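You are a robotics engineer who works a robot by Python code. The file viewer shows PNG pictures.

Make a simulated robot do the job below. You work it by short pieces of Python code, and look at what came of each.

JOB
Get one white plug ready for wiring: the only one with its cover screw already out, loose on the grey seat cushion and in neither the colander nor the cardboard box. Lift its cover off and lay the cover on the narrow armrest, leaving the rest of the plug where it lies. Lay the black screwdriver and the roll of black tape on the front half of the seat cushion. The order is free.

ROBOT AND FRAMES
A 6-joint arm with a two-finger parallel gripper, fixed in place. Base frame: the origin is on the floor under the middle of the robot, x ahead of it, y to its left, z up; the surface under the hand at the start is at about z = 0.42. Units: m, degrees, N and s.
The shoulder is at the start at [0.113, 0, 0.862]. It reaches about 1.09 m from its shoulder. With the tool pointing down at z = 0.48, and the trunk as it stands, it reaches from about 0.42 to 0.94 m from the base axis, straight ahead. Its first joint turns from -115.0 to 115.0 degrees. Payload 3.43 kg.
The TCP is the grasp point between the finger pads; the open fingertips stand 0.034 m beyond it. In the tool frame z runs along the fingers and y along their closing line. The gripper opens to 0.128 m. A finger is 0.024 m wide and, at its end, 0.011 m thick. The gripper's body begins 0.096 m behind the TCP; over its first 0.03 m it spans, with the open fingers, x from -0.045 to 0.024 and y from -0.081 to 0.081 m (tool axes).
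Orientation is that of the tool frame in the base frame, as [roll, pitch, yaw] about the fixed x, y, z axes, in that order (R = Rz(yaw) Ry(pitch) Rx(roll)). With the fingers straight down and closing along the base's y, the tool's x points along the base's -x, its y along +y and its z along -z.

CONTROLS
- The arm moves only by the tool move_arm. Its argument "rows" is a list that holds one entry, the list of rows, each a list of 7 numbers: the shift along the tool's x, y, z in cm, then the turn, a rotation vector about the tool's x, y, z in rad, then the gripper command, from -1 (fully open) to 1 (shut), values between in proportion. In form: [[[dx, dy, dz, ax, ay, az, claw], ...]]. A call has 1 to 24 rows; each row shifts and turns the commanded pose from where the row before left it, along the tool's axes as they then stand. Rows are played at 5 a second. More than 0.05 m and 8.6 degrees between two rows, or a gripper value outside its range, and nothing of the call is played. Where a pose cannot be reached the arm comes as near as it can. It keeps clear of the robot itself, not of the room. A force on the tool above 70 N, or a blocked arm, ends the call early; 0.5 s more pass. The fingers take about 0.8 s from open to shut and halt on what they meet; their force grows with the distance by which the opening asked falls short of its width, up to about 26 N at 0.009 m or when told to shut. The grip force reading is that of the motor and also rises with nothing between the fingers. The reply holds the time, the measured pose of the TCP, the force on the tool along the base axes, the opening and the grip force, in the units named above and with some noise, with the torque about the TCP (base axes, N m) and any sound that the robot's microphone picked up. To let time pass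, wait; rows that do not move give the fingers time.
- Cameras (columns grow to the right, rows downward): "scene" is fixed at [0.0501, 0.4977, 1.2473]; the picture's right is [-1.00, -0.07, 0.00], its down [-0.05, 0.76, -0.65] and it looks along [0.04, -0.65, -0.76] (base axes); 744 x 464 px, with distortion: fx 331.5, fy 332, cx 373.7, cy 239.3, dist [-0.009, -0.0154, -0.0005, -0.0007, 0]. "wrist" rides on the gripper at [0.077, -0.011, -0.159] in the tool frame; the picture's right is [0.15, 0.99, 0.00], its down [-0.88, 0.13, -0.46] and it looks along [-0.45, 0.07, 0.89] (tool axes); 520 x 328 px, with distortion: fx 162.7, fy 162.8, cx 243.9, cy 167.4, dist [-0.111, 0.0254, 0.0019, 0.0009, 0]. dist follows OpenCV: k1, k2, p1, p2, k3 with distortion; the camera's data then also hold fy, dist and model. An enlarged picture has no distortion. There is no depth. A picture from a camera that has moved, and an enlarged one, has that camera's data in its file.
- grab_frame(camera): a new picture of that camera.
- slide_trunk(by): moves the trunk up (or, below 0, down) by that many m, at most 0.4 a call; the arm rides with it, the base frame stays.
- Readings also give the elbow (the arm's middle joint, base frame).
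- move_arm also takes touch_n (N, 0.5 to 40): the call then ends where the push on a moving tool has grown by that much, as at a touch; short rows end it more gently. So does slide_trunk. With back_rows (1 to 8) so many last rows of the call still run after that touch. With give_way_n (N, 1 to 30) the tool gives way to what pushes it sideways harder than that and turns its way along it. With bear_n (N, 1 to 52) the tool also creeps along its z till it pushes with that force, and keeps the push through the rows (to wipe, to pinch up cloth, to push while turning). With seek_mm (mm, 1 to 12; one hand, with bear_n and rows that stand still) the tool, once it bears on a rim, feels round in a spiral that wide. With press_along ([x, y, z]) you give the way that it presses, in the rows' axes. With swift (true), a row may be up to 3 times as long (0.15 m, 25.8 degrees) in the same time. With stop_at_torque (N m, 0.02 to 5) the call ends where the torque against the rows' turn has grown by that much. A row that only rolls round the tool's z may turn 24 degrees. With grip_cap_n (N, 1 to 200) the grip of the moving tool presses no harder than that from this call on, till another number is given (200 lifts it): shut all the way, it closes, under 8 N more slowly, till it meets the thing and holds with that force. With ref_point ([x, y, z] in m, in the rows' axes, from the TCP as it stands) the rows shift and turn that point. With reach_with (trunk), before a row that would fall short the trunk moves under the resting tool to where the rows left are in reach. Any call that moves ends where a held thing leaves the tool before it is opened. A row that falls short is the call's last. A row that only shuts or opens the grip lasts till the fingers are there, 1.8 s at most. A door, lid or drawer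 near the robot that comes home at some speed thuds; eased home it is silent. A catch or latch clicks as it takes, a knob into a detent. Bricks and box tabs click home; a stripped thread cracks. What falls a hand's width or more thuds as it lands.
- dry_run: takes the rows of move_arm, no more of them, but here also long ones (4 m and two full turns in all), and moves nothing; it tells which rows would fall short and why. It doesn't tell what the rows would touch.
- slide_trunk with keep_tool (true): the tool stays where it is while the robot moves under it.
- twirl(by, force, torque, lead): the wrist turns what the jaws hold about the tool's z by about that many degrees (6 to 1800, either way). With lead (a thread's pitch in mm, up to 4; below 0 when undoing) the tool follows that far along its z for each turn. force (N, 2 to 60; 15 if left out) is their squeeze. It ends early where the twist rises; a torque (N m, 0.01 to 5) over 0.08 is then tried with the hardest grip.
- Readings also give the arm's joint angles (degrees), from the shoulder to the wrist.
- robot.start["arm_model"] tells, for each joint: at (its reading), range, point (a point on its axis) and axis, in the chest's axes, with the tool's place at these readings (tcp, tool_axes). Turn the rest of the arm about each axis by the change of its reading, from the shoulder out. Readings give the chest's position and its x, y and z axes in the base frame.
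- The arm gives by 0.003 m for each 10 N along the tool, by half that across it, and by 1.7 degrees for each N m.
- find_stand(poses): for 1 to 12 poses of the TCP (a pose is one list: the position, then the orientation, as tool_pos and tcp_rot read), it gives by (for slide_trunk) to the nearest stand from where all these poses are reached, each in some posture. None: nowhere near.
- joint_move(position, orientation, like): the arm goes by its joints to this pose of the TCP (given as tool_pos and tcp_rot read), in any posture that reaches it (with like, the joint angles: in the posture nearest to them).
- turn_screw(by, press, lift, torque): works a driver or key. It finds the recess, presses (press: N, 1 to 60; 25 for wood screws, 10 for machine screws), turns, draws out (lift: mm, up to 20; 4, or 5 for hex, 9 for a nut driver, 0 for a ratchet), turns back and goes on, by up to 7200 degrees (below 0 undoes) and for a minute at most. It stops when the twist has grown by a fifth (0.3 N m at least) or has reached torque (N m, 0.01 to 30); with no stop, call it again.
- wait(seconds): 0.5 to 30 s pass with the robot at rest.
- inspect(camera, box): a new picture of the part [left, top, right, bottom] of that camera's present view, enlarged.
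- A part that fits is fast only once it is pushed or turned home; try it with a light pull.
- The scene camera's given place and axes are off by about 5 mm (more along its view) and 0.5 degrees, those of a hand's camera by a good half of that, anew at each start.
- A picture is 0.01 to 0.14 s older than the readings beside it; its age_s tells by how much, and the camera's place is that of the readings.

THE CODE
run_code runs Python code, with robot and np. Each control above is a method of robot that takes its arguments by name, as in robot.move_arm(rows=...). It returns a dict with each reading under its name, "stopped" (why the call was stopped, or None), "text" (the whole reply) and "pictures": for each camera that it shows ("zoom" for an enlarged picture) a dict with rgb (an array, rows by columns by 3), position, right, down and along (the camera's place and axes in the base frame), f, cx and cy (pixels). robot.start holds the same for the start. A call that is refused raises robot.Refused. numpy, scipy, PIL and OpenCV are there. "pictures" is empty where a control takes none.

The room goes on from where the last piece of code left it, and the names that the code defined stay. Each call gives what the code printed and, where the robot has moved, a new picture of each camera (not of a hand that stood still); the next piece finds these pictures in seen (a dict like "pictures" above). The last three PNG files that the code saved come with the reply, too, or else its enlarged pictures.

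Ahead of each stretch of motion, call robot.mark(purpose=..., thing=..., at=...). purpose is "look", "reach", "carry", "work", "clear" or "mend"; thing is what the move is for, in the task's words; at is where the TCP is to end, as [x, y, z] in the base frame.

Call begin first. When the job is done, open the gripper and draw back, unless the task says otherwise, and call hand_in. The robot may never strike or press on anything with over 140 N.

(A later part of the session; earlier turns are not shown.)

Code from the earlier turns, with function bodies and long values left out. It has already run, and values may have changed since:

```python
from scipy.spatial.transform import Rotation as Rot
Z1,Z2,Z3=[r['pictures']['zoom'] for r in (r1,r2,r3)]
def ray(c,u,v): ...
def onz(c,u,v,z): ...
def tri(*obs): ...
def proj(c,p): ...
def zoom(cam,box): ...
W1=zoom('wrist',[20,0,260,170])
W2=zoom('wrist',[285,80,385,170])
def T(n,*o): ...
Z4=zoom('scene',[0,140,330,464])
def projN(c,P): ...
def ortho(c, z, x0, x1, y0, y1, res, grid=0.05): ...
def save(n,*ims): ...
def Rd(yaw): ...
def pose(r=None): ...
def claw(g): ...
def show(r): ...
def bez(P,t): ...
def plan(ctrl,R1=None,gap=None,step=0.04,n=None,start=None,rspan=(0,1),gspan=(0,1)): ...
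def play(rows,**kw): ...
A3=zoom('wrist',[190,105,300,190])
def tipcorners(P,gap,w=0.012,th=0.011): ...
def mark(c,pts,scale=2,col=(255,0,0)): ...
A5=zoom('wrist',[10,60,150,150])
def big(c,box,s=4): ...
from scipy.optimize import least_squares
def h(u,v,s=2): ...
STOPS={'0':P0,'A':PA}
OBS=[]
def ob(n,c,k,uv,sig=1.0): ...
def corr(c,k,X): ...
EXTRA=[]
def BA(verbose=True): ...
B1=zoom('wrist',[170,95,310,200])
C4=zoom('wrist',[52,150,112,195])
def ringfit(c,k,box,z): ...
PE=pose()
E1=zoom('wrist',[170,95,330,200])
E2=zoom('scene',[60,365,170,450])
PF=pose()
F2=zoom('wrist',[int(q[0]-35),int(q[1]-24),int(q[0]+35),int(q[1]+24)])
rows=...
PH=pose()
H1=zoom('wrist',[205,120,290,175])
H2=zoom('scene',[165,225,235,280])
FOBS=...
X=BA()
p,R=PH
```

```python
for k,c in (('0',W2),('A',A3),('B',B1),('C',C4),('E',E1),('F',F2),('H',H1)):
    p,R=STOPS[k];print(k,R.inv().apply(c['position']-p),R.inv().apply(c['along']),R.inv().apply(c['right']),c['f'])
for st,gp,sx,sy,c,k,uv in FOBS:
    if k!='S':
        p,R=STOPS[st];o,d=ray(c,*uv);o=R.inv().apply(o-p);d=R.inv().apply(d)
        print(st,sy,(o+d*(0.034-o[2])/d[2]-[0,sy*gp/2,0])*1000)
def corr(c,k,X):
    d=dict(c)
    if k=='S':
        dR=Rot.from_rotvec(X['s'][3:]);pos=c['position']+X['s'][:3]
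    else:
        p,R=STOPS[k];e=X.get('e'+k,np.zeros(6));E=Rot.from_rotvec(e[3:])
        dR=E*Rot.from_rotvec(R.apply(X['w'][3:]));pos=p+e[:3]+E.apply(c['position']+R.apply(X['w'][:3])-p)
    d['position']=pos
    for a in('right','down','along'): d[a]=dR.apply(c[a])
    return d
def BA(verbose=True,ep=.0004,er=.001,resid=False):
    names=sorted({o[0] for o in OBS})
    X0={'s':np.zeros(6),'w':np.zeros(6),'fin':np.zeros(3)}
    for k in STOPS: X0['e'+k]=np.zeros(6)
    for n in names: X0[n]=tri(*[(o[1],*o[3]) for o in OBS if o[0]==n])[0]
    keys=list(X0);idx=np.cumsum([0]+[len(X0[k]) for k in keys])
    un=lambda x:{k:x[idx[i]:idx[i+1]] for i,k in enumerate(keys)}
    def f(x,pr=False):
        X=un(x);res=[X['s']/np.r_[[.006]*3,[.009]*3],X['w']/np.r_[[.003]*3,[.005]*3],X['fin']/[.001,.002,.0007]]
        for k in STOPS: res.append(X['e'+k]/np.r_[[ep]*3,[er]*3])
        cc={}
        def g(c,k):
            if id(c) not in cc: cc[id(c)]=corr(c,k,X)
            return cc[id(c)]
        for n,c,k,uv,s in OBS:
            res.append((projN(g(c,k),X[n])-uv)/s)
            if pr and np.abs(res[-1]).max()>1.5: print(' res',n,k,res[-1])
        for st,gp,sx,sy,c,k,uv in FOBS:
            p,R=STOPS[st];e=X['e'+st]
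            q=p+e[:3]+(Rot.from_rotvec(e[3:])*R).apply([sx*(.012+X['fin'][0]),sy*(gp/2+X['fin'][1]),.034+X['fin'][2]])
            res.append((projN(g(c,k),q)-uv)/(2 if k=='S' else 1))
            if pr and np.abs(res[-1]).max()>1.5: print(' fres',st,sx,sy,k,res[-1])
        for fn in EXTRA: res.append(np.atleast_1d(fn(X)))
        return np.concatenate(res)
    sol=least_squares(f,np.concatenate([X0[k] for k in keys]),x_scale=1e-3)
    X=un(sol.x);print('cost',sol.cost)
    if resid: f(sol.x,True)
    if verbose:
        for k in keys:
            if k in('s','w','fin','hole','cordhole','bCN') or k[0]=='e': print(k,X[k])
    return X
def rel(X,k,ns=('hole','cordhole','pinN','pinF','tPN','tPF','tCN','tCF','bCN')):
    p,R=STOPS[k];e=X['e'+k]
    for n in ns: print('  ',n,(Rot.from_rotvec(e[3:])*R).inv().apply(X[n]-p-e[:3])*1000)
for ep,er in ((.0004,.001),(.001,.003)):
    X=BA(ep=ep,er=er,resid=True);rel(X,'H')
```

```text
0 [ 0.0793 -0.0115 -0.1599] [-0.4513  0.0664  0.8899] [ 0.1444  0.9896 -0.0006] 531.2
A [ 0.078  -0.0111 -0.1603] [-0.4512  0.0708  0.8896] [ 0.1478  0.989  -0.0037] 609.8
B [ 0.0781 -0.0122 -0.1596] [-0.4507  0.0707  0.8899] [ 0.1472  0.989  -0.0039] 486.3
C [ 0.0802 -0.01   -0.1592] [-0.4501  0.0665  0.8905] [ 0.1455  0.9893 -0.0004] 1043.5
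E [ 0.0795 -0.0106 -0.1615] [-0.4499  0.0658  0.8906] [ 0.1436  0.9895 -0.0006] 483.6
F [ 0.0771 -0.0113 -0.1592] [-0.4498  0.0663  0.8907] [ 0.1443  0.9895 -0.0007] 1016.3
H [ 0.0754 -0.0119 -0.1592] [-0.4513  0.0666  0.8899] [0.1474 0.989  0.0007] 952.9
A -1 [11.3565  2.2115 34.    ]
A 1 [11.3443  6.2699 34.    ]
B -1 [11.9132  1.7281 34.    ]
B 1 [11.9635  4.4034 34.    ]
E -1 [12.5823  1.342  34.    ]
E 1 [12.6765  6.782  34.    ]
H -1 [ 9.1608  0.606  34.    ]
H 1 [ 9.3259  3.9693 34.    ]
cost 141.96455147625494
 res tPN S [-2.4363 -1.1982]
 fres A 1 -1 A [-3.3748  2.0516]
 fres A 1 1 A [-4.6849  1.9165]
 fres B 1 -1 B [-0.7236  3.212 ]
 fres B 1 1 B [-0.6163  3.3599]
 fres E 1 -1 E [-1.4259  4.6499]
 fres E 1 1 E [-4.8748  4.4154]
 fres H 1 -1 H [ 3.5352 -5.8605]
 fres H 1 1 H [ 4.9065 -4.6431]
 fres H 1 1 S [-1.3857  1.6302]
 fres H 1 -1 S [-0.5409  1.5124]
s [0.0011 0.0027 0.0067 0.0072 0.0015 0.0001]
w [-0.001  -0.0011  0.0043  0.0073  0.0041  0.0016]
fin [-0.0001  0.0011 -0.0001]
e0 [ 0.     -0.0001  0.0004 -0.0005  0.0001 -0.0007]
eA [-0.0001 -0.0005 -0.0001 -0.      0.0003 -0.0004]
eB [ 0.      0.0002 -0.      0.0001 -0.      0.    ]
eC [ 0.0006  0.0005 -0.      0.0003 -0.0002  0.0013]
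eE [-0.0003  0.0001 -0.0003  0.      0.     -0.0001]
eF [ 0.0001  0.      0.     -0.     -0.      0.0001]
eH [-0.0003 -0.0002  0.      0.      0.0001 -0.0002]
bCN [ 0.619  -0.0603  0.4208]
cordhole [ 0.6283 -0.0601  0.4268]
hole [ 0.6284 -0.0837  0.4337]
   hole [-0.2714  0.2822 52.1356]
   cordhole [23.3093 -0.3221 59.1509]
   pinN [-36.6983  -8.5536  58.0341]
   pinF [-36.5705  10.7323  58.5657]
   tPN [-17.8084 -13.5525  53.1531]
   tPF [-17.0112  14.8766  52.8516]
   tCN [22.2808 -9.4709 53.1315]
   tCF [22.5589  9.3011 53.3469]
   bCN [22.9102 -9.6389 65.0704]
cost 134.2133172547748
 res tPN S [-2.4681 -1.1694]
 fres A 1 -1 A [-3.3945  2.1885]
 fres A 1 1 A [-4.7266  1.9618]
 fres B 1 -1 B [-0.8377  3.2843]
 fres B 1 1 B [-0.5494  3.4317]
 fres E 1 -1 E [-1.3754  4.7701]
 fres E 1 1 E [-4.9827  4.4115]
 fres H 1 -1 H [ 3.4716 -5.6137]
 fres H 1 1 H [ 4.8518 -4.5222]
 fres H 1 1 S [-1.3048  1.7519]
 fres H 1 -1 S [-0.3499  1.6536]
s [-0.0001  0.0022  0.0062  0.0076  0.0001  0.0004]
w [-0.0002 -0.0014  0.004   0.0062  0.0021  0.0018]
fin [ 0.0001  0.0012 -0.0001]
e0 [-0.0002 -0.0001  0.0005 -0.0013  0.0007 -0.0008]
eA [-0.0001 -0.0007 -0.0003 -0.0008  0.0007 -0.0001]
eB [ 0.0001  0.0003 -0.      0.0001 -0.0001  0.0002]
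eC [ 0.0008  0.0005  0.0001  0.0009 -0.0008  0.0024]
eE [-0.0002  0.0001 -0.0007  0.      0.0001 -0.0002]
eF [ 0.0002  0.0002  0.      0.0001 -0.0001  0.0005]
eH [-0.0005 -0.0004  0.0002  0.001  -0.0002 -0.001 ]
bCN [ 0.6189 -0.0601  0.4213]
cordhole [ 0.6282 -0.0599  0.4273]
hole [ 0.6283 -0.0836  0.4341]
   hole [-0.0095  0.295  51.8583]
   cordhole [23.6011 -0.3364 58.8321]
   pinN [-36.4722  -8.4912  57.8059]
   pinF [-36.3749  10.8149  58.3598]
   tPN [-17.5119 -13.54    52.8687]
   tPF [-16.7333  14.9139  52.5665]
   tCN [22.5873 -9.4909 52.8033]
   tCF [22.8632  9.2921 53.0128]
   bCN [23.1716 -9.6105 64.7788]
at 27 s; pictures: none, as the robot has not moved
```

```python
import copy
cams={'0':W2,'A':A3,'B':B1,'C':C4,'E':E1,'F':F2,'H':H1}
TOOL=dict(STOPS)
def camR(c): return Rot.from_matrix(np.stack([c['right'],c['down'],c['along']],1))
CAMP={k:(c['position'].copy(),camR(c)) for k,c in cams.items()}
Mrot=Rot.concatenate([TOOL[k][1].inv()*CAMP[k][1] for k in cams]).mean();Mpos=np.array([.077,-.011,-.159])
def sethyp(hy):
    for k in TOOL:
        if hy=='tool': STOPS[k]=TOOL[k]
        else:
            R=CAMP[k][1]*Mrot.inv();STOPS[k]=(CAMP[k][0]-R.apply(Mpos),R)
    for c,k in [(o[1],o[2]) for o in OBS]+[(o[4],o[5]) for o in FOBS]:
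        if k!='S':
            p,R=STOPS[k];M=(R*Mrot).as_matrix()
            c['position']=p+R.apply(Mpos);c['right'],c['down'],c['along']=M[:,0].copy(),M[:,1].copy(),M[:,2].copy()
for hy in ('cam','tool'):
    sethyp(hy);print(hy,{k:STOPS[k][0]-TOOL[k][0] for k in STOPS})
    X=BA(resid=True);rel(X,'H')
```

```text
cam {'0': array([-0.0022, -0.0007,  0.0009]), 'A': array([-0.001 ,  0.0003,  0.0014]), 'B': array([-0.0009, -0.0009,  0.0006]), 'C': array([-0.0034,  0.0003,  0.0001]), 'E': array([-0.0026, -0.0003,  0.0025]), 'F': array([-0.0002, -0.0005,  0.0001]), 'H': array([-0.0011, -0.0017,  0.0002])}
cost 22.482613248047826
 res tPN S [-2.6728 -0.9678]
s [ 0.0013  0.0044  0.0056  0.0061  0.0005 -0.0024]
w [-0.0018 -0.0015  0.0045  0.0073  0.0051  0.0039]
fin [-0.0002  0.001  -0.0002]
e0 [-0.     -0.0002  0.0003 -0.0006  0.0001 -0.0007]
eA [-0.0001 -0.0006 -0.0001 -0.      0.0002 -0.0002]
eB [-0.      0.0002 -0.      0.0001  0.      0.    ]
eC [ 0.0004  0.0004 -0.      0.0003 -0.0001  0.0009]
eE [-0.0002  0.0002 -0.0002  0.0001  0.     -0.0001]
eF [-0.  0. -0.  0.  0. -0.]
eH [-0.0001 -0.      0.0001 -0.      0.     -0.0002]
bCN [ 0.6192 -0.0614  0.4202]
cordhole [ 0.628  -0.0607  0.4268]
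hole [ 0.6281 -0.0843  0.4337]
   hole [ 0.7161  0.8668 52.4575]
   cordhole [24.3187  0.3398 59.4052]
   pinN [-35.5551  -8.0883  58.2993]
   pinF [-35.5929  11.1908  58.9158]
   tPN [-16.6934 -13.0278  53.4741]
   tPF [-16.02    15.3832  53.147 ]
   tCN [23.3585 -8.7998 53.3845]
   tCF [23.5595  9.9591 53.5802]
   bCN [23.3968 -8.4279 65.9875]
tool {'0': array([0., 0., 0.]), 'A': array([0., 0., 0.]), 'B': array([0., 0., 0.]), 'C': array([0., 0., 0.]), 'E': array([0., 0., 0.]), 'F': array([0., 0., 0.]), 'H': array([0., 0., 0.])}
cost 28.02451262740864
 res tPN S [-2.7931 -0.8494]
s [ 0.0033  0.0045  0.0028  0.0051  0.0002 -0.001 ]
w [-0.0021 -0.0015  0.0053  0.0071  0.0047  0.0029]
fin [-0.0002  0.0009 -0.0002]
e0 [-0.0002 -0.0004  0.0001 -0.0011  0.0008 -0.0014]
eA [ 0.0004 -0.     -0.0001  0.0005 -0.0004  0.001 ]
eB [ 0.0002 -0.      0.0001 -0.0001 -0.0001  0.0001]
eC [-0.0001  0.0003 -0.0003  0.0005  0.0002  0.    ]
eE [-0.0007  0.0002 -0.0002  0.0001  0.0001 -0.0002]
eF [ 0.0003  0.0002  0.0001 -0.0001 -0.0001  0.0004]
eH [ 0.0002 -0.0002  0.0002 -0.0001 -0.     -0.0001]
bCN [ 0.6221 -0.0612  0.4189]
cordhole [ 0.6295 -0.0591  0.427 ]
hole [ 0.6296 -0.0827  0.4338]
   hole [ 0.7619  0.9243 52.1843]
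   cordhole [24.245   0.308  59.0659]
   pinN [-35.6247  -7.9126  58.3164]
   pinF [-35.3533  11.2682  58.6343]
   tPN [-16.4901 -12.9152  53.1051]
   tPF [-15.8458  15.3569  52.8929]
   tCN [23.3017 -8.7725 53.0216]
   tCF [23.5037  9.8935 53.284 ]
   bCN [21.9707 -7.0928 67.1687]
at 27 s; pictures: none, as the robot has not moved
```

```python
w=np.diff(np.r_[0,(lambda u:3*u**2-2*u**3)(np.arange(1,6)/5)])
rows=[[0.07*a,0.09*a,2.3*a,0,0,-0.02*a,claw(0.036)] for a in w]
r=play([[float(x) for x in row] for row in rows])
PI=pose()
I1=zoom('wrist',[205,125,290,180])
I2=zoom('scene',[172,235,230,275])
print(I1['position']-CAMP['H'][0],PI[0]-PH[0])
save('i1.png',big(I1,[0,0,520,327],2));save('i2.png',big(I2,[0,0,744,462],2))
```

```text
{'stopped': None, 'time_s': 28.1, 'tool_pos': [0.6289, -0.0822, 0.4627], 'tcp_rot': [179.8, -0.1, 89.8], 'contact_force': [0.3, -0.6, 0.4], 'wrist_torque': [0.02, -0.02, 0.04], 'finger_gap': 0.0357, 'finger_force': 0.0}
[-0.0005  0.0019 -0.0237] [ 0.0006  0.0012 -0.0231]
at 28 s; pictures: scene, wrist, i1.png, i2.png
```

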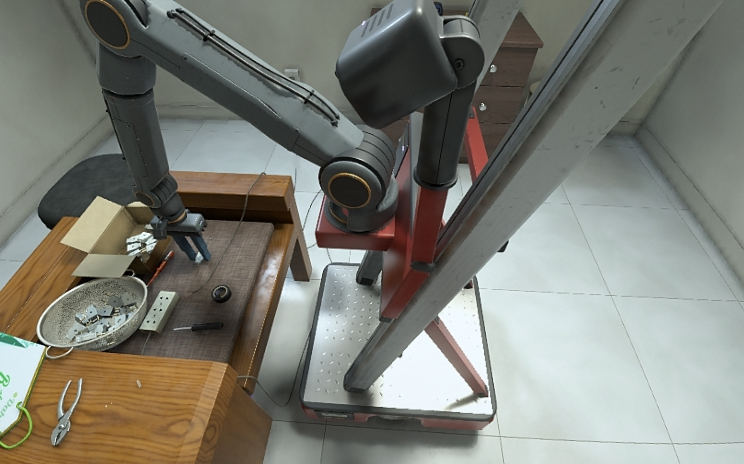

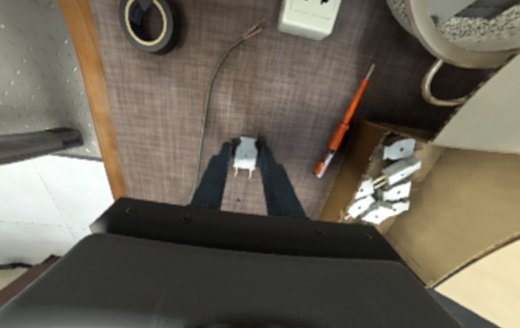

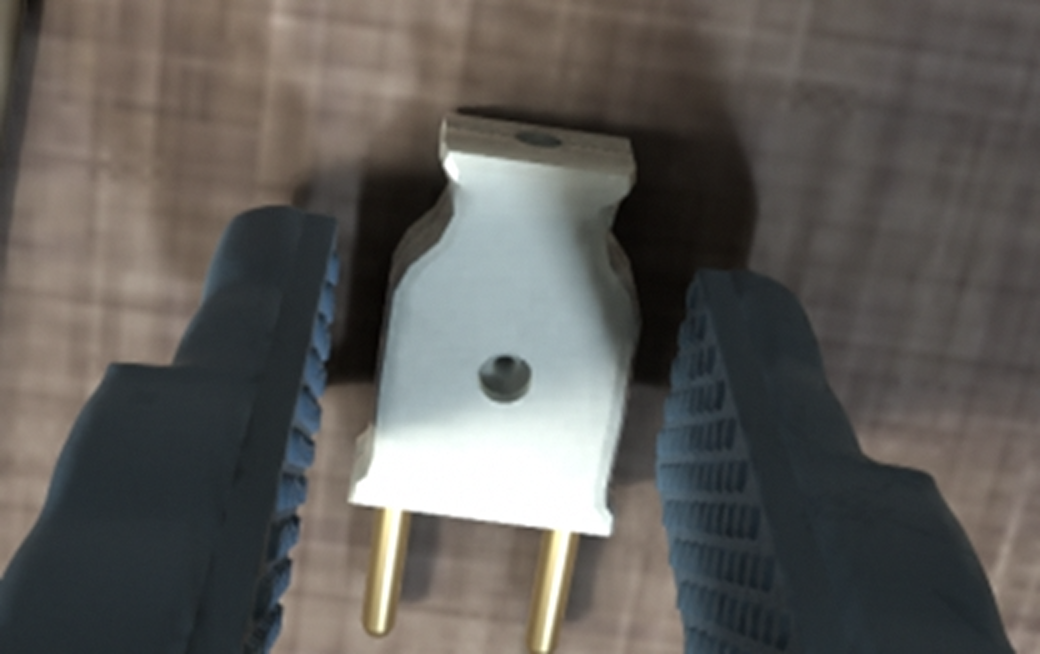

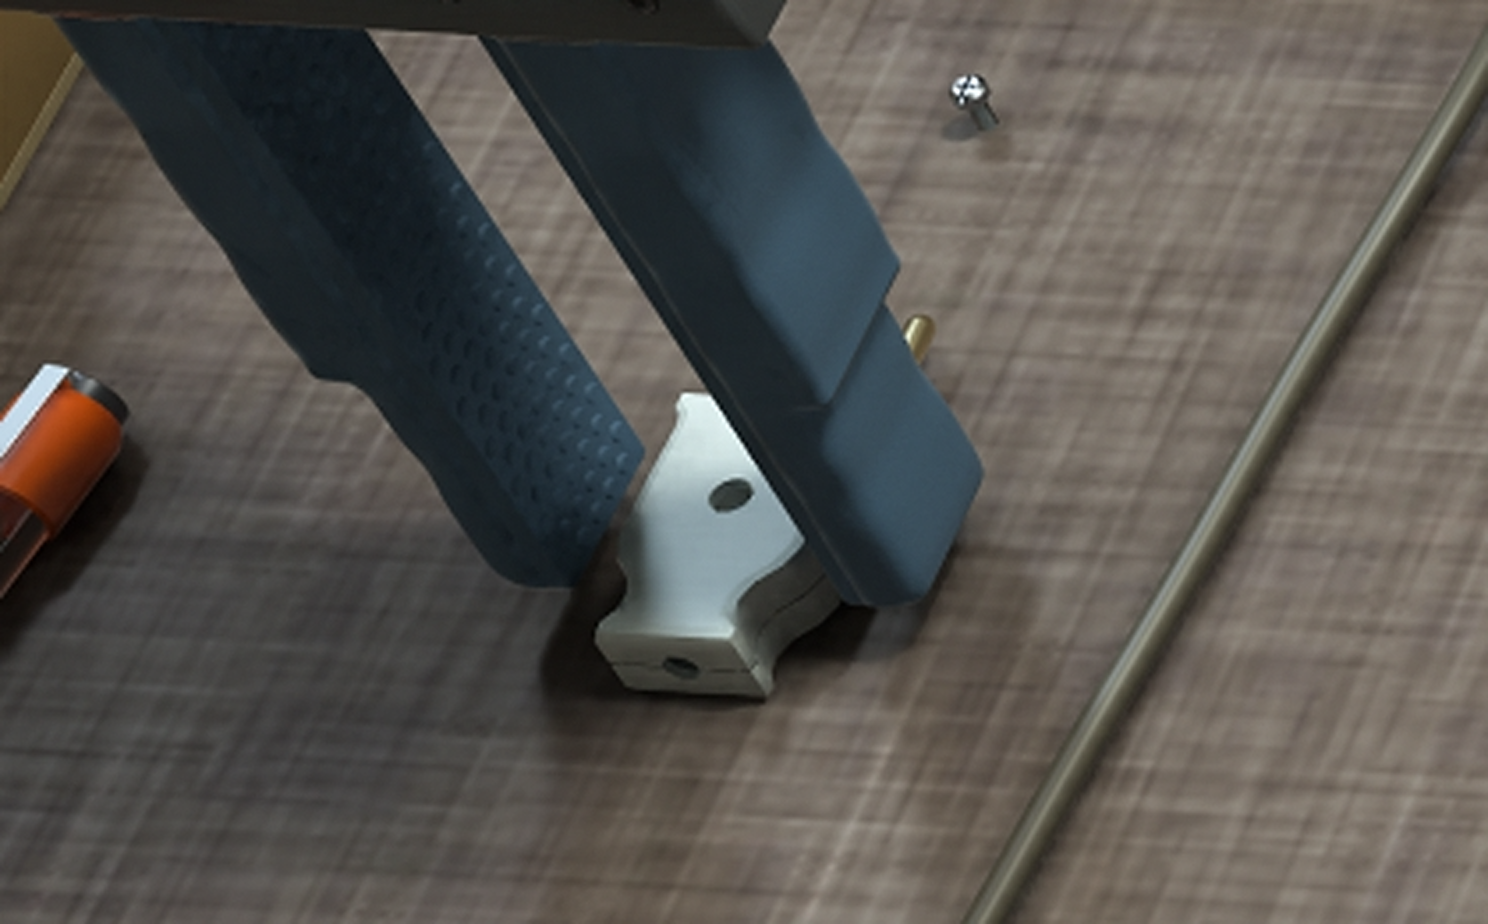

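```python
TOOL['I']=PI;CAMP['I']=(I1['position'].copy(),camR(I1))
for n,a in (('hole',(504,378)),('cordhole',(538,138)),('pinN',(376,635)),('pinF',(541,654)),('tPN',(349,502)),('tPF',(611,535)),('tCN',(443,151)),('tCF',(635,176))): ob(n,I1,'I',h(*a),1.5)
ob('hole',I2,'S',h(730,495),1.5);ob('cordhole',I2,'S',h(680,666),1.5)
FOBS+=[('I',.0357,1,-1,I1,'I',h(336,218)),('I',.0357,1,1,I1,'I',h(697,270)),
       ('I',.0357,1,1,I2,'S',h(571,586)),('I',.0357,-1,1,I2,'S',h(645,456)),('I',.0357,1,-1,I2,'S',h(843,602))]
for hy in ('cam','tool'):
    sethyp(hy);X=BA(verbose=False,resid=True);print(X['fin']);rel(X,'I')
```

```text
cost 26.901318486676328
 res tPN S [-2.7134 -1.0385]
[-0.0003  0.001  -0.0002]
   hole [-1.31    0.3892 28.8504]
   cordhole [22.324   0.3152 35.7436]
   pinN [-37.4931  -9.1355  34.8503]
   pinF [-37.7724  10.0974  35.3752]
   tPN [-18.4676 -13.8839  29.9176]
   tPF [-18.2814  14.6171  29.5591]
   tCN [21.4986 -8.9803 29.7604]
   tCF [21.4394  9.9762 29.9602]
   bCN [21.5664 -8.4926 42.4098]
cost 32.89726584518305
 res tPN S [-2.8213 -0.9199]
 res tPN C [-0.1445 -1.6118]
[-0.0003  0.0009 -0.0002]
   hole [-1.2105  0.4158 28.6962]
   cordhole [22.3015  0.2758 35.5701]
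   pinN [-37.4492  -9.0361  34.9083]
   pinF [-37.4943  10.122   35.2081]
   tPN [-18.2319 -13.7944  29.6503]
   tPF [-18.0967  14.5863  29.4618]
   tCN [21.5089 -8.9564 29.513 ]
   tCF [21.4395  9.917  29.8133]
   bCN [20.071  -7.1097 43.8436]
at 28 s; pictures: none, as the robot has not moved
```

```python
r=play([[0,0,0,0,0,0,1.0]],grip_cap_n=9)
assert 0.021<r['finger_gap']<0.030
robot.mark(purpose='carry',thing='cover of the white plug',at=[0.63,-0.31,0.572])
r=play([[0,0,-a,0,0,0,1.0] for a in (0.15,0.3,0.45,0.6,0.7,0.6,0.3)])
PJ=pose()
J1=zoom('wrist',[205,125,290,180])
J2=zoom('scene',[165,225,235,280])
save('j1.png',big(J1,[0,0,520,327],2));save('j2.png',big(J2,[0,0,744,462],2))
```

```text
{'stopped': None, 'time_s': 29.6, 'tool_pos': [0.6289, -0.0822, 0.4625], 'tcp_rot': [-180.0, -0.2, 89.8], 'contact_force': [0.5, 0.2, 0.1], 'wrist_torque': [-0.02, 0.0, -0.02], 'finger_gap': 0.0271, 'finger_force': 7.4}
{'stopped': None, 'time_s': 31.2, 'tool_pos': [0.629, -0.0841, 0.4912], 'tcp_rot': [179.9, -0.2, 89.8], 'contact_force': [0.8, -0.5, -0.3], 'wrist_torque': [-0.01, 0.0, 0.01], 'finger_gap': 0.0271, 'finger_force': 7.9}
heard: pop
at 31 s; pictures: scene, wrist, j1.png, j2.png
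```

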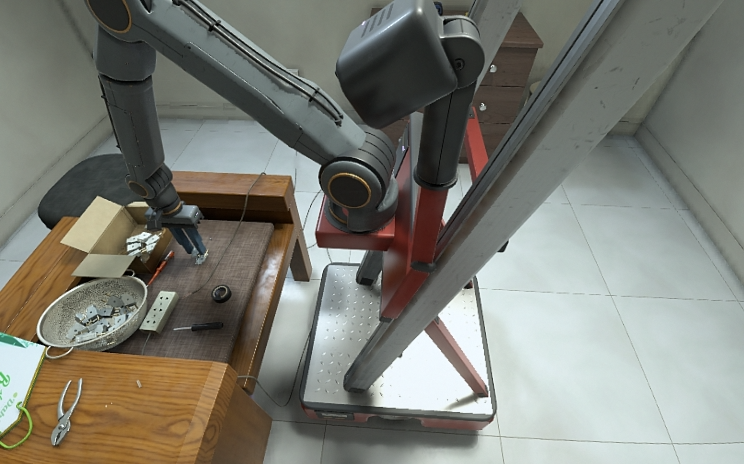

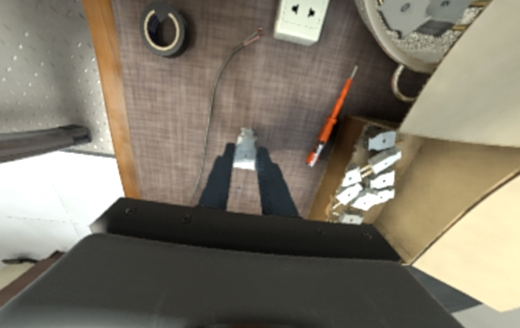

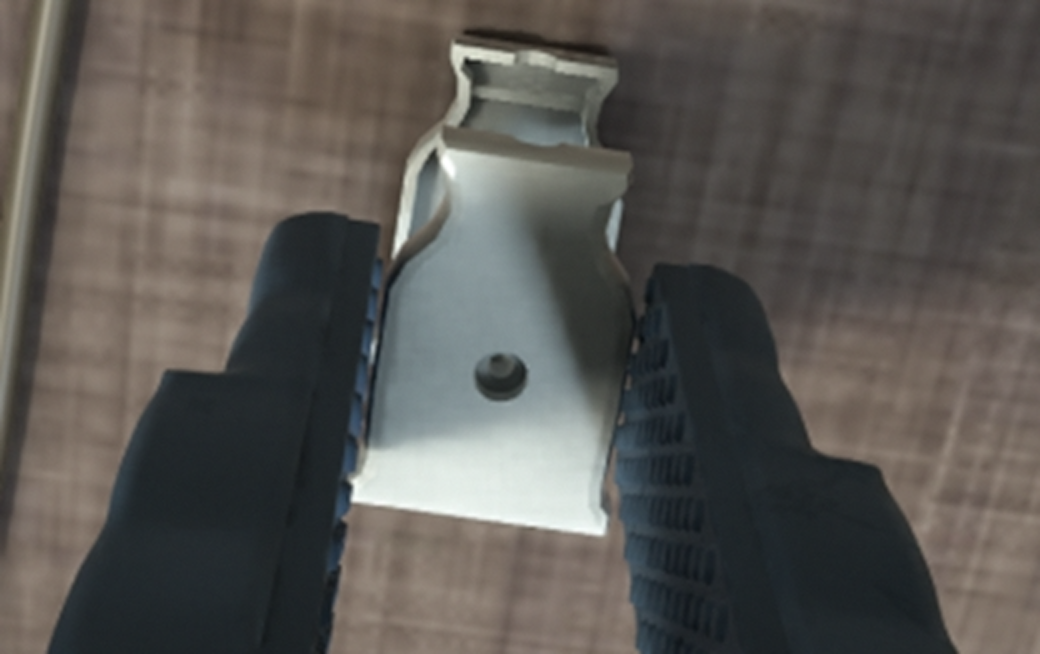

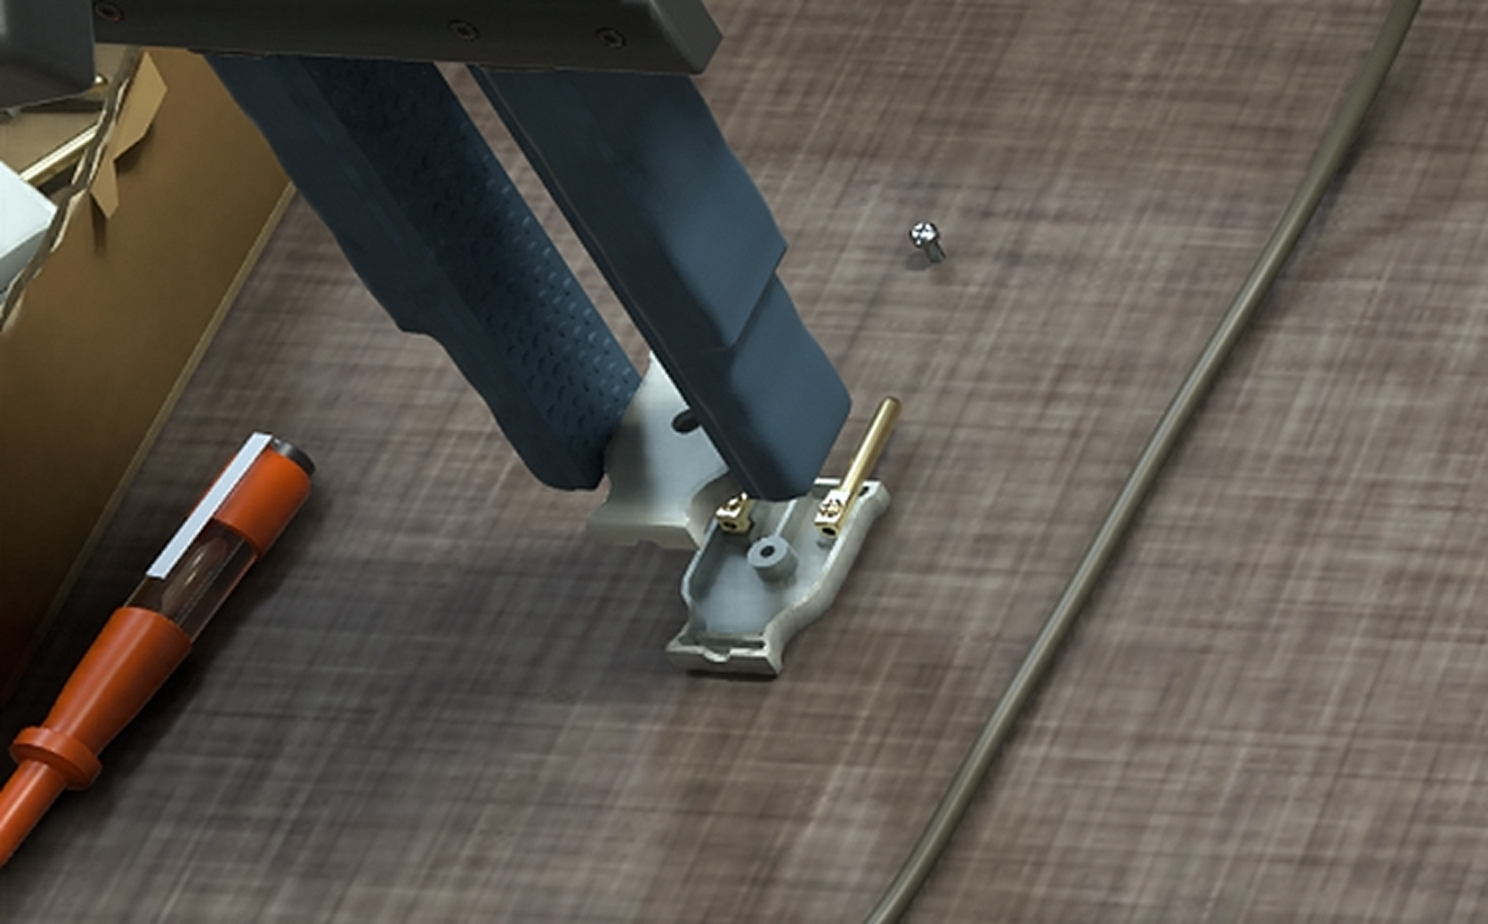

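```python
s1=corr(Z1,'S',X);w1=corr(W1,'0',X)
T('far inner',(s1,192,78),(w1,218,322))
T('far outer',(s1,230,29),(w1,159,316))
T('wire outer',(s1,472,35),(w1,60,77))
T('wire inner',(s1,433,90),(w1,160,110))
for z in (0.525,0.53,0.54):
    print(z,'inner edge',onz(s1,340,87,z),onz(w1,185,200,z),'outer',onz(s1,350,33,z),onz(w1,112,200,z))
J3=zoom('scene',[145,155,305,235])
```

```text
far inner [ 0.8026 -0.2493  0.5499] [0.0009 0.0009]
far outer [ 0.8112 -0.3589  0.5403] [0.0011 0.0011]
wire outer [ 0.4829 -0.3643  0.542 ] [0.0008 0.0008]
wire inner [ 0.5002 -0.2531  0.5431] [0.0002 0.0002]
0.525 inner edge [ 0.6318 -0.2702  0.525 ] [ 0.6096 -0.2705  0.525 ] outer [ 0.6597 -0.3776  0.525 ] [ 0.6254 -0.3808  0.525 ]
0.53 inner edge [ 0.6278 -0.2649  0.53  ] [ 0.6087 -0.2659  0.53  ] outer [ 0.6555 -0.3715  0.53  ] [ 0.6243 -0.375   0.53  ]
0.54 inner edge [ 0.6199 -0.2542  0.54  ] [ 0.607  -0.2568  0.54  ] outer [ 0.6472 -0.3594  0.54  ] [ 0.6222 -0.3634  0.54  ]
at 31 s; pictures: 070_zoom.png
```

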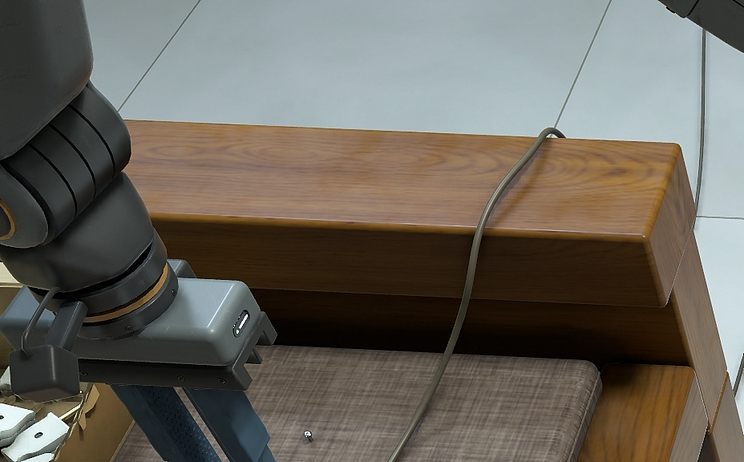

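```python
robot.mark(purpose='carry',thing='cover of the white plug',at=[0.625,-0.31,0.576])
p,R=pose()
rows=plan([[p[0],p[1],0.63],[0.625,-0.31,0.67],[0.625,-0.31,0.589]],step=0.038)
print(len(rows),robot.dry_run(rows=[rows])['text'])
r=play(rows)
K0=zoom('wrist',[205,125,290,180])
assert r['stopped'] is None and r['finger_gap']>0.024
r=play([[0,0,a,0,0,0,1.0] for a in [0.3,0.3,0.2]+[0.1]*12],touch_n=2.0)
PK=pose()
K1=zoom('wrist',[205,125,290,180])
q=proj(robot.start['pictures']['scene'],[0.625,-0.31,0.545])
K2=zoom('scene',[int(q[0]-32),int(q[1]-24),int(q[0]+32),int(q[1]+18)])
save('k0.png',K0['rgb'],K1['rgb']);save('k2.png',big(K2,[0,0,744,462],2))
```

```text
13 every row is in reach
{'stopped': None, 'time_s': 34.2, 'tool_pos': [0.6256, -0.3077, 0.5915], 'tcp_rot': [-180.0, -0.2, 89.8], 'contact_force': [0.0, -0.2, 0.0], 'wrist_torque': [0.01, -0.03, -0.01], 'finger_gap': 0.0271, 'finger_force': 6.9}
{'stopped': "stopped in row 12: the force on the tool changed by as much as was asked; the commanded pose now lies on the row's line, as far along as the tool got", 'time_s': 37.2, 'tool_pos': [0.6249, -0.3083, 0.5749], 'tcp_rot': [179.9, 0.0, 89.8], 'contact_force': [0.7, -0.1, 1.8], 'wrist_torque': [-0.03, 0.01, -0.03], 'finger_gap': 0.0271, 'finger_force': 7.4}
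at 37 s; pictures: scene, wrist, k0.png, k2.png
```

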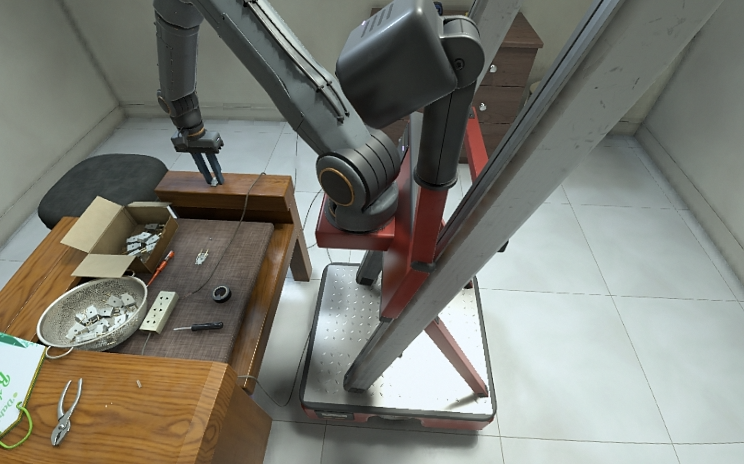

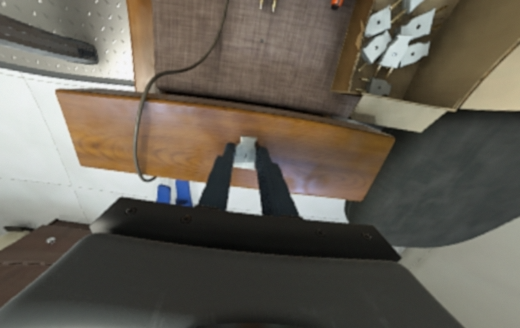

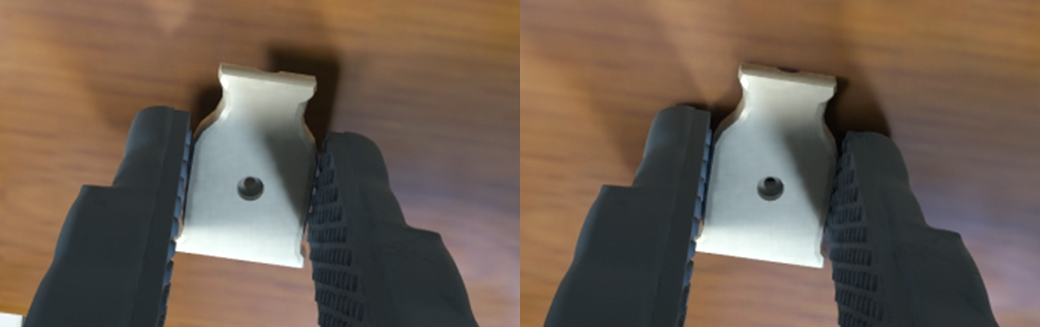

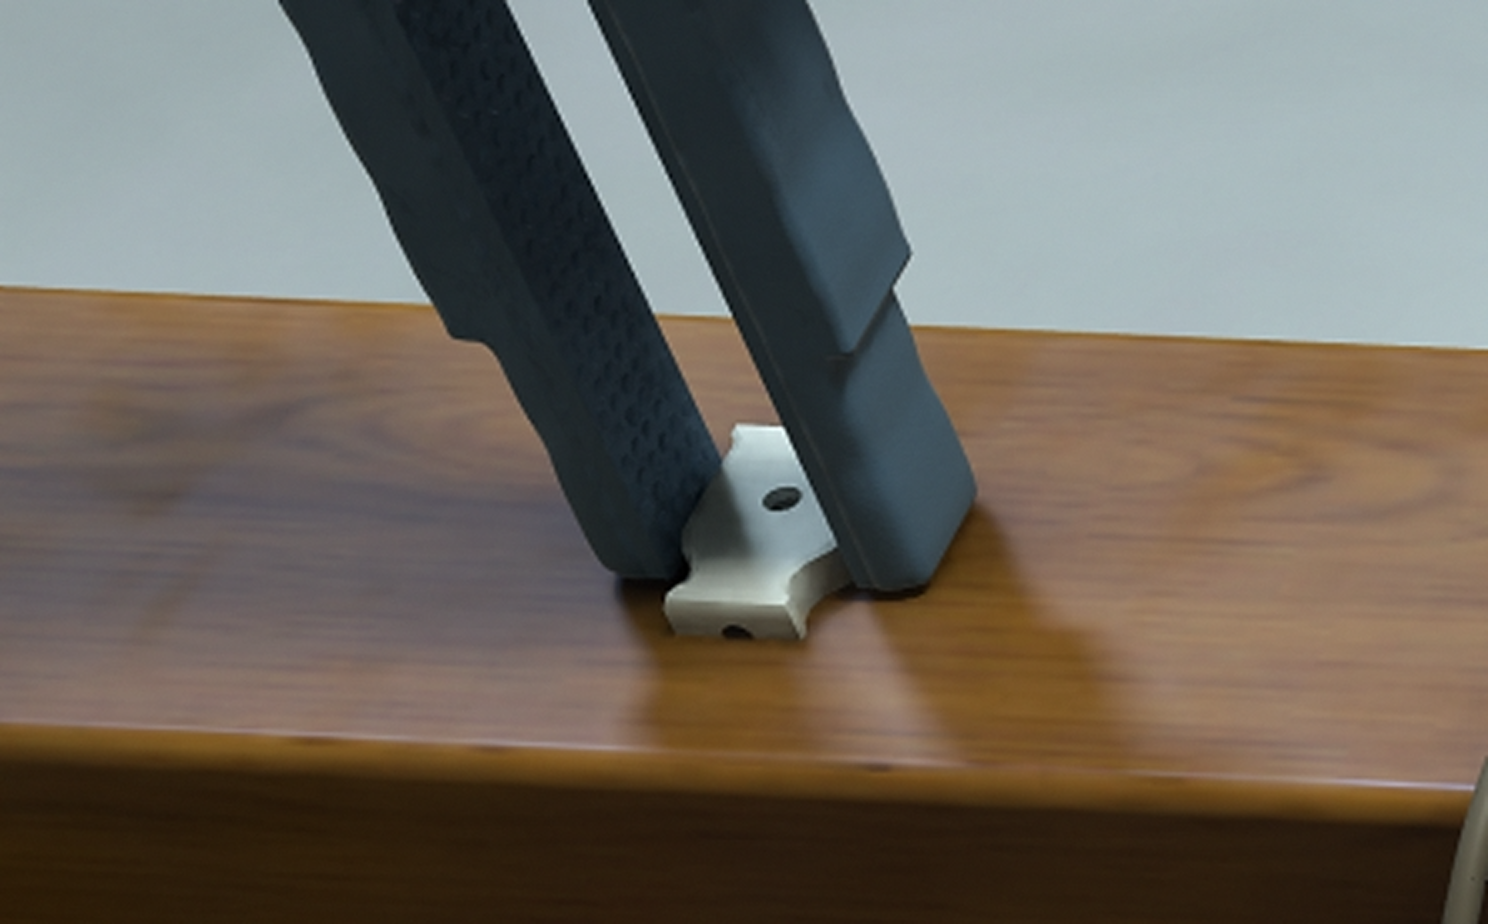

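```python
robot.mark(purpose='clear',thing='cover of the white plug',at=[0.625,-0.308,0.74])
r=play([[0,0,0,0,0,0,claw(0.05)]],grip_cap_n=200)
p,R=pose()
r=play(plan([[p[0],p[1],0.74]],gap=0.128,gspan=(.1,.8),step=0.04))
L1=zoom('scene',[130,160,320,340])
L2=zoom('scene',[0,140,330,464])
L3=zoom('scene',[170,235,235,280])
L4=zoom('scene',[40,350,200,460])
save('l1.png',np.vstack([np.hstack([Z1['rgb'],L1['rgb']]),np.hstack([Z4['rgb'],L2['rgb']])]))
save('l2.png',np.vstack([np.hstack([Z3['rgb'],L3['rgb']]),np.hstack([Z2['rgb'],L4['rgb']])]))
save('l3.png',ortho(corr(L2,'S',X),0.428,0.35,1.0,-0.35,0.35,0.001))
```

```text
{'stopped': None, 'time_s': 38.0, 'tool_pos': [0.6249, -0.3083, 0.5747], 'tcp_rot': [-180.0, -0.1, 89.8], 'contact_force': [-0.3, 1.1, 0.3], 'wrist_torque': [-0.03, 0.0, 0.03], 'finger_gap': 0.05, 'finger_force': 0.1}
{'stopped': None, 'time_s': 39.8, 'tool_pos': [0.627, -0.3063, 0.7413], 'tcp_rot': [179.7, 0.0, 89.8], 'contact_force': [0.5, -0.5, 0.0], 'wrist_torque': [0.01, -0.01, -0.04], 'finger_gap': 0.1277, 'finger_force': 0.0}
at 40 s; pictures: scene, wrist, l1.png, l2.png, l3.png
```

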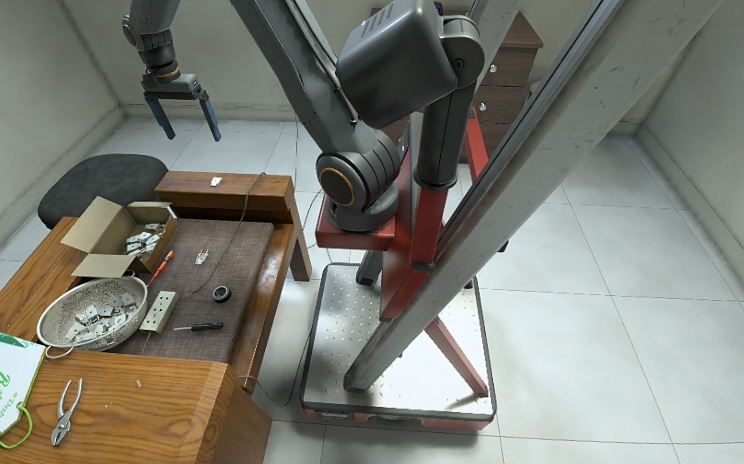

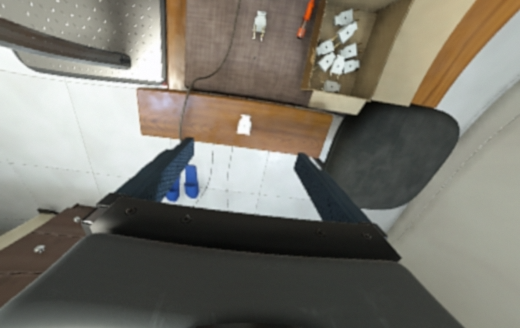

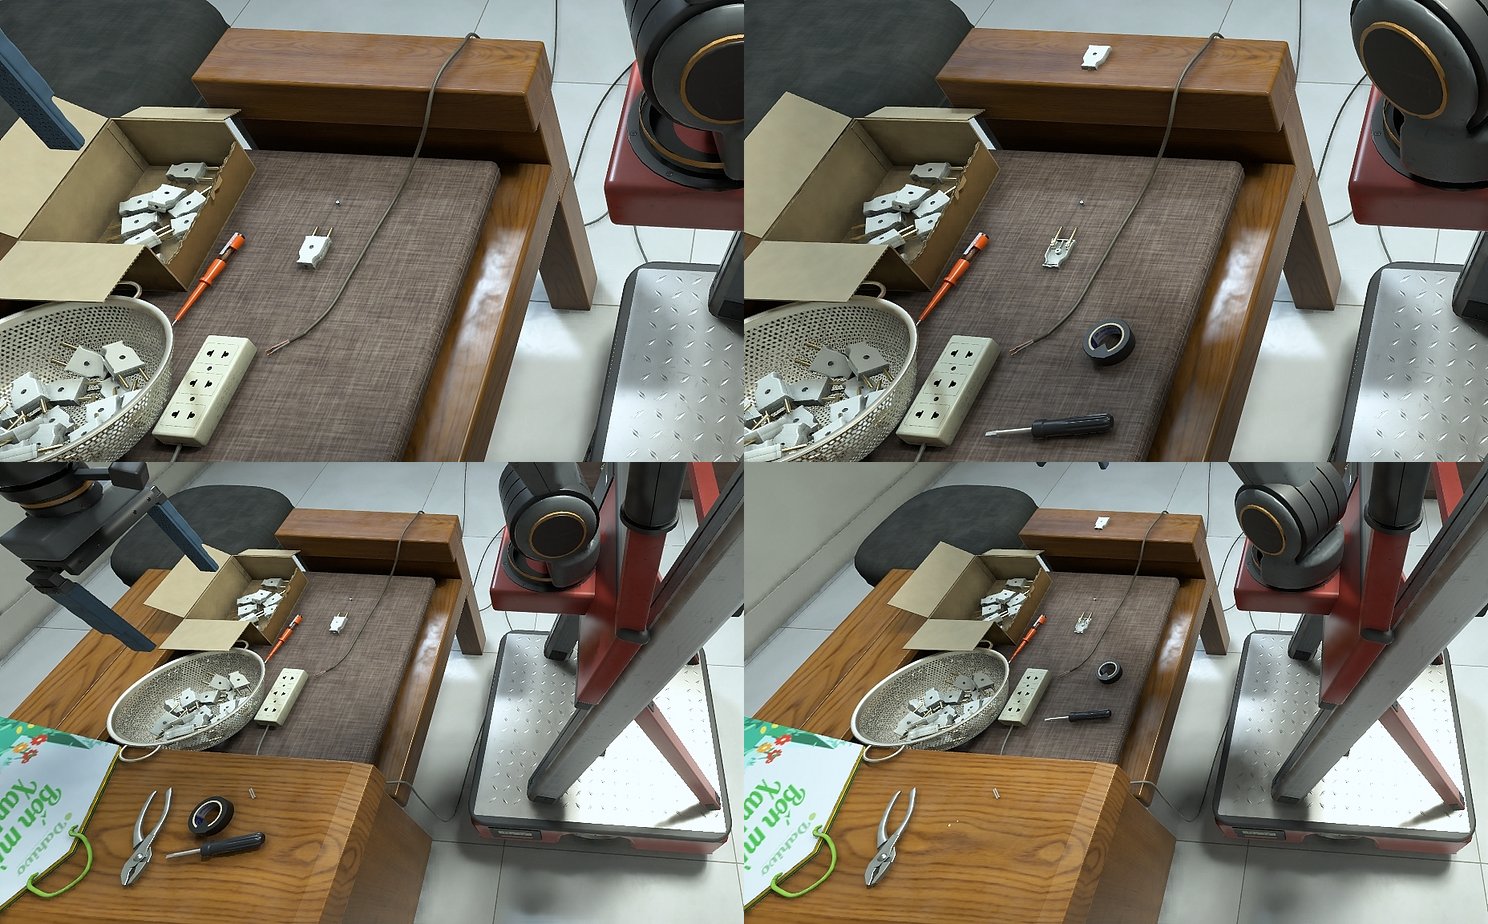

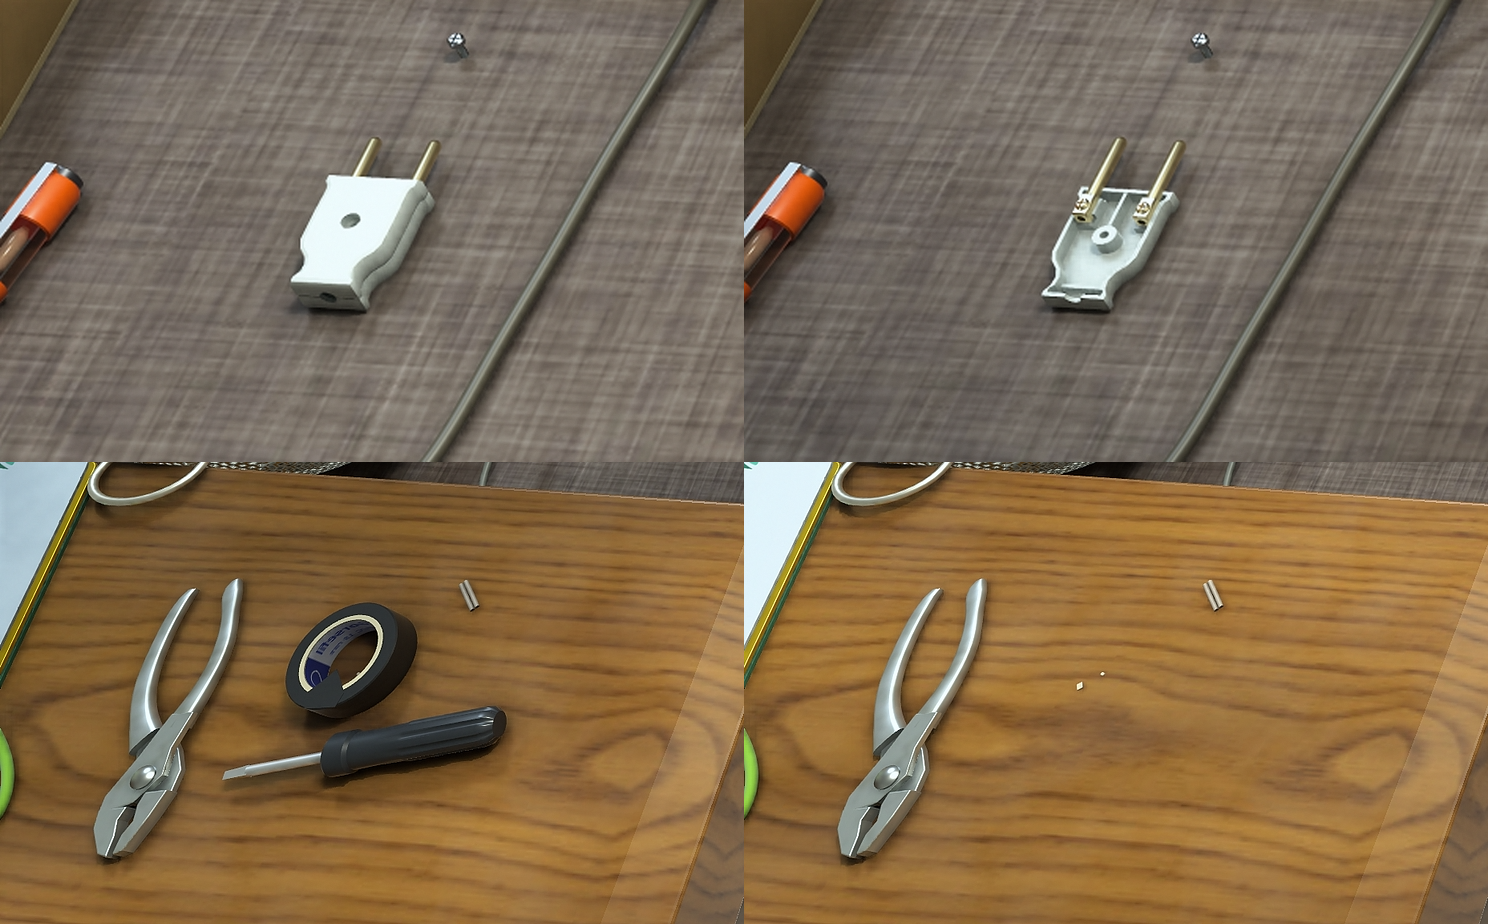

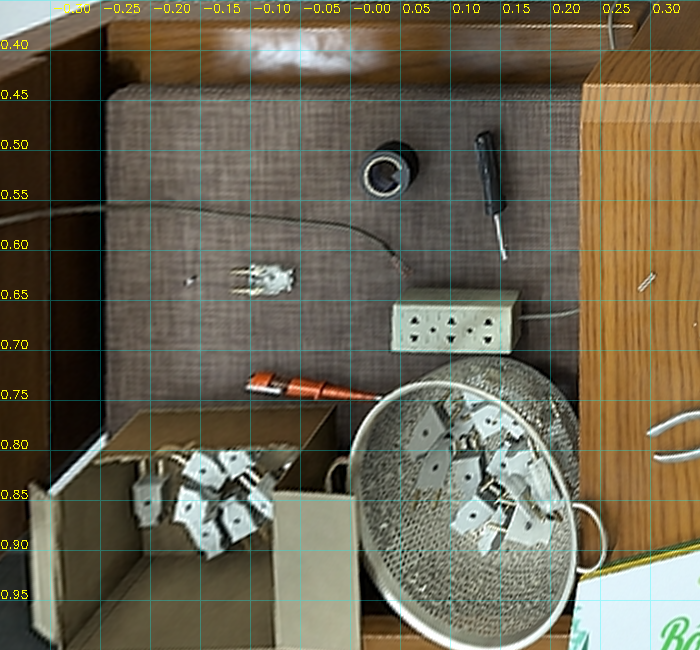

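Request:
hand_in()

```text
Handed in.
```

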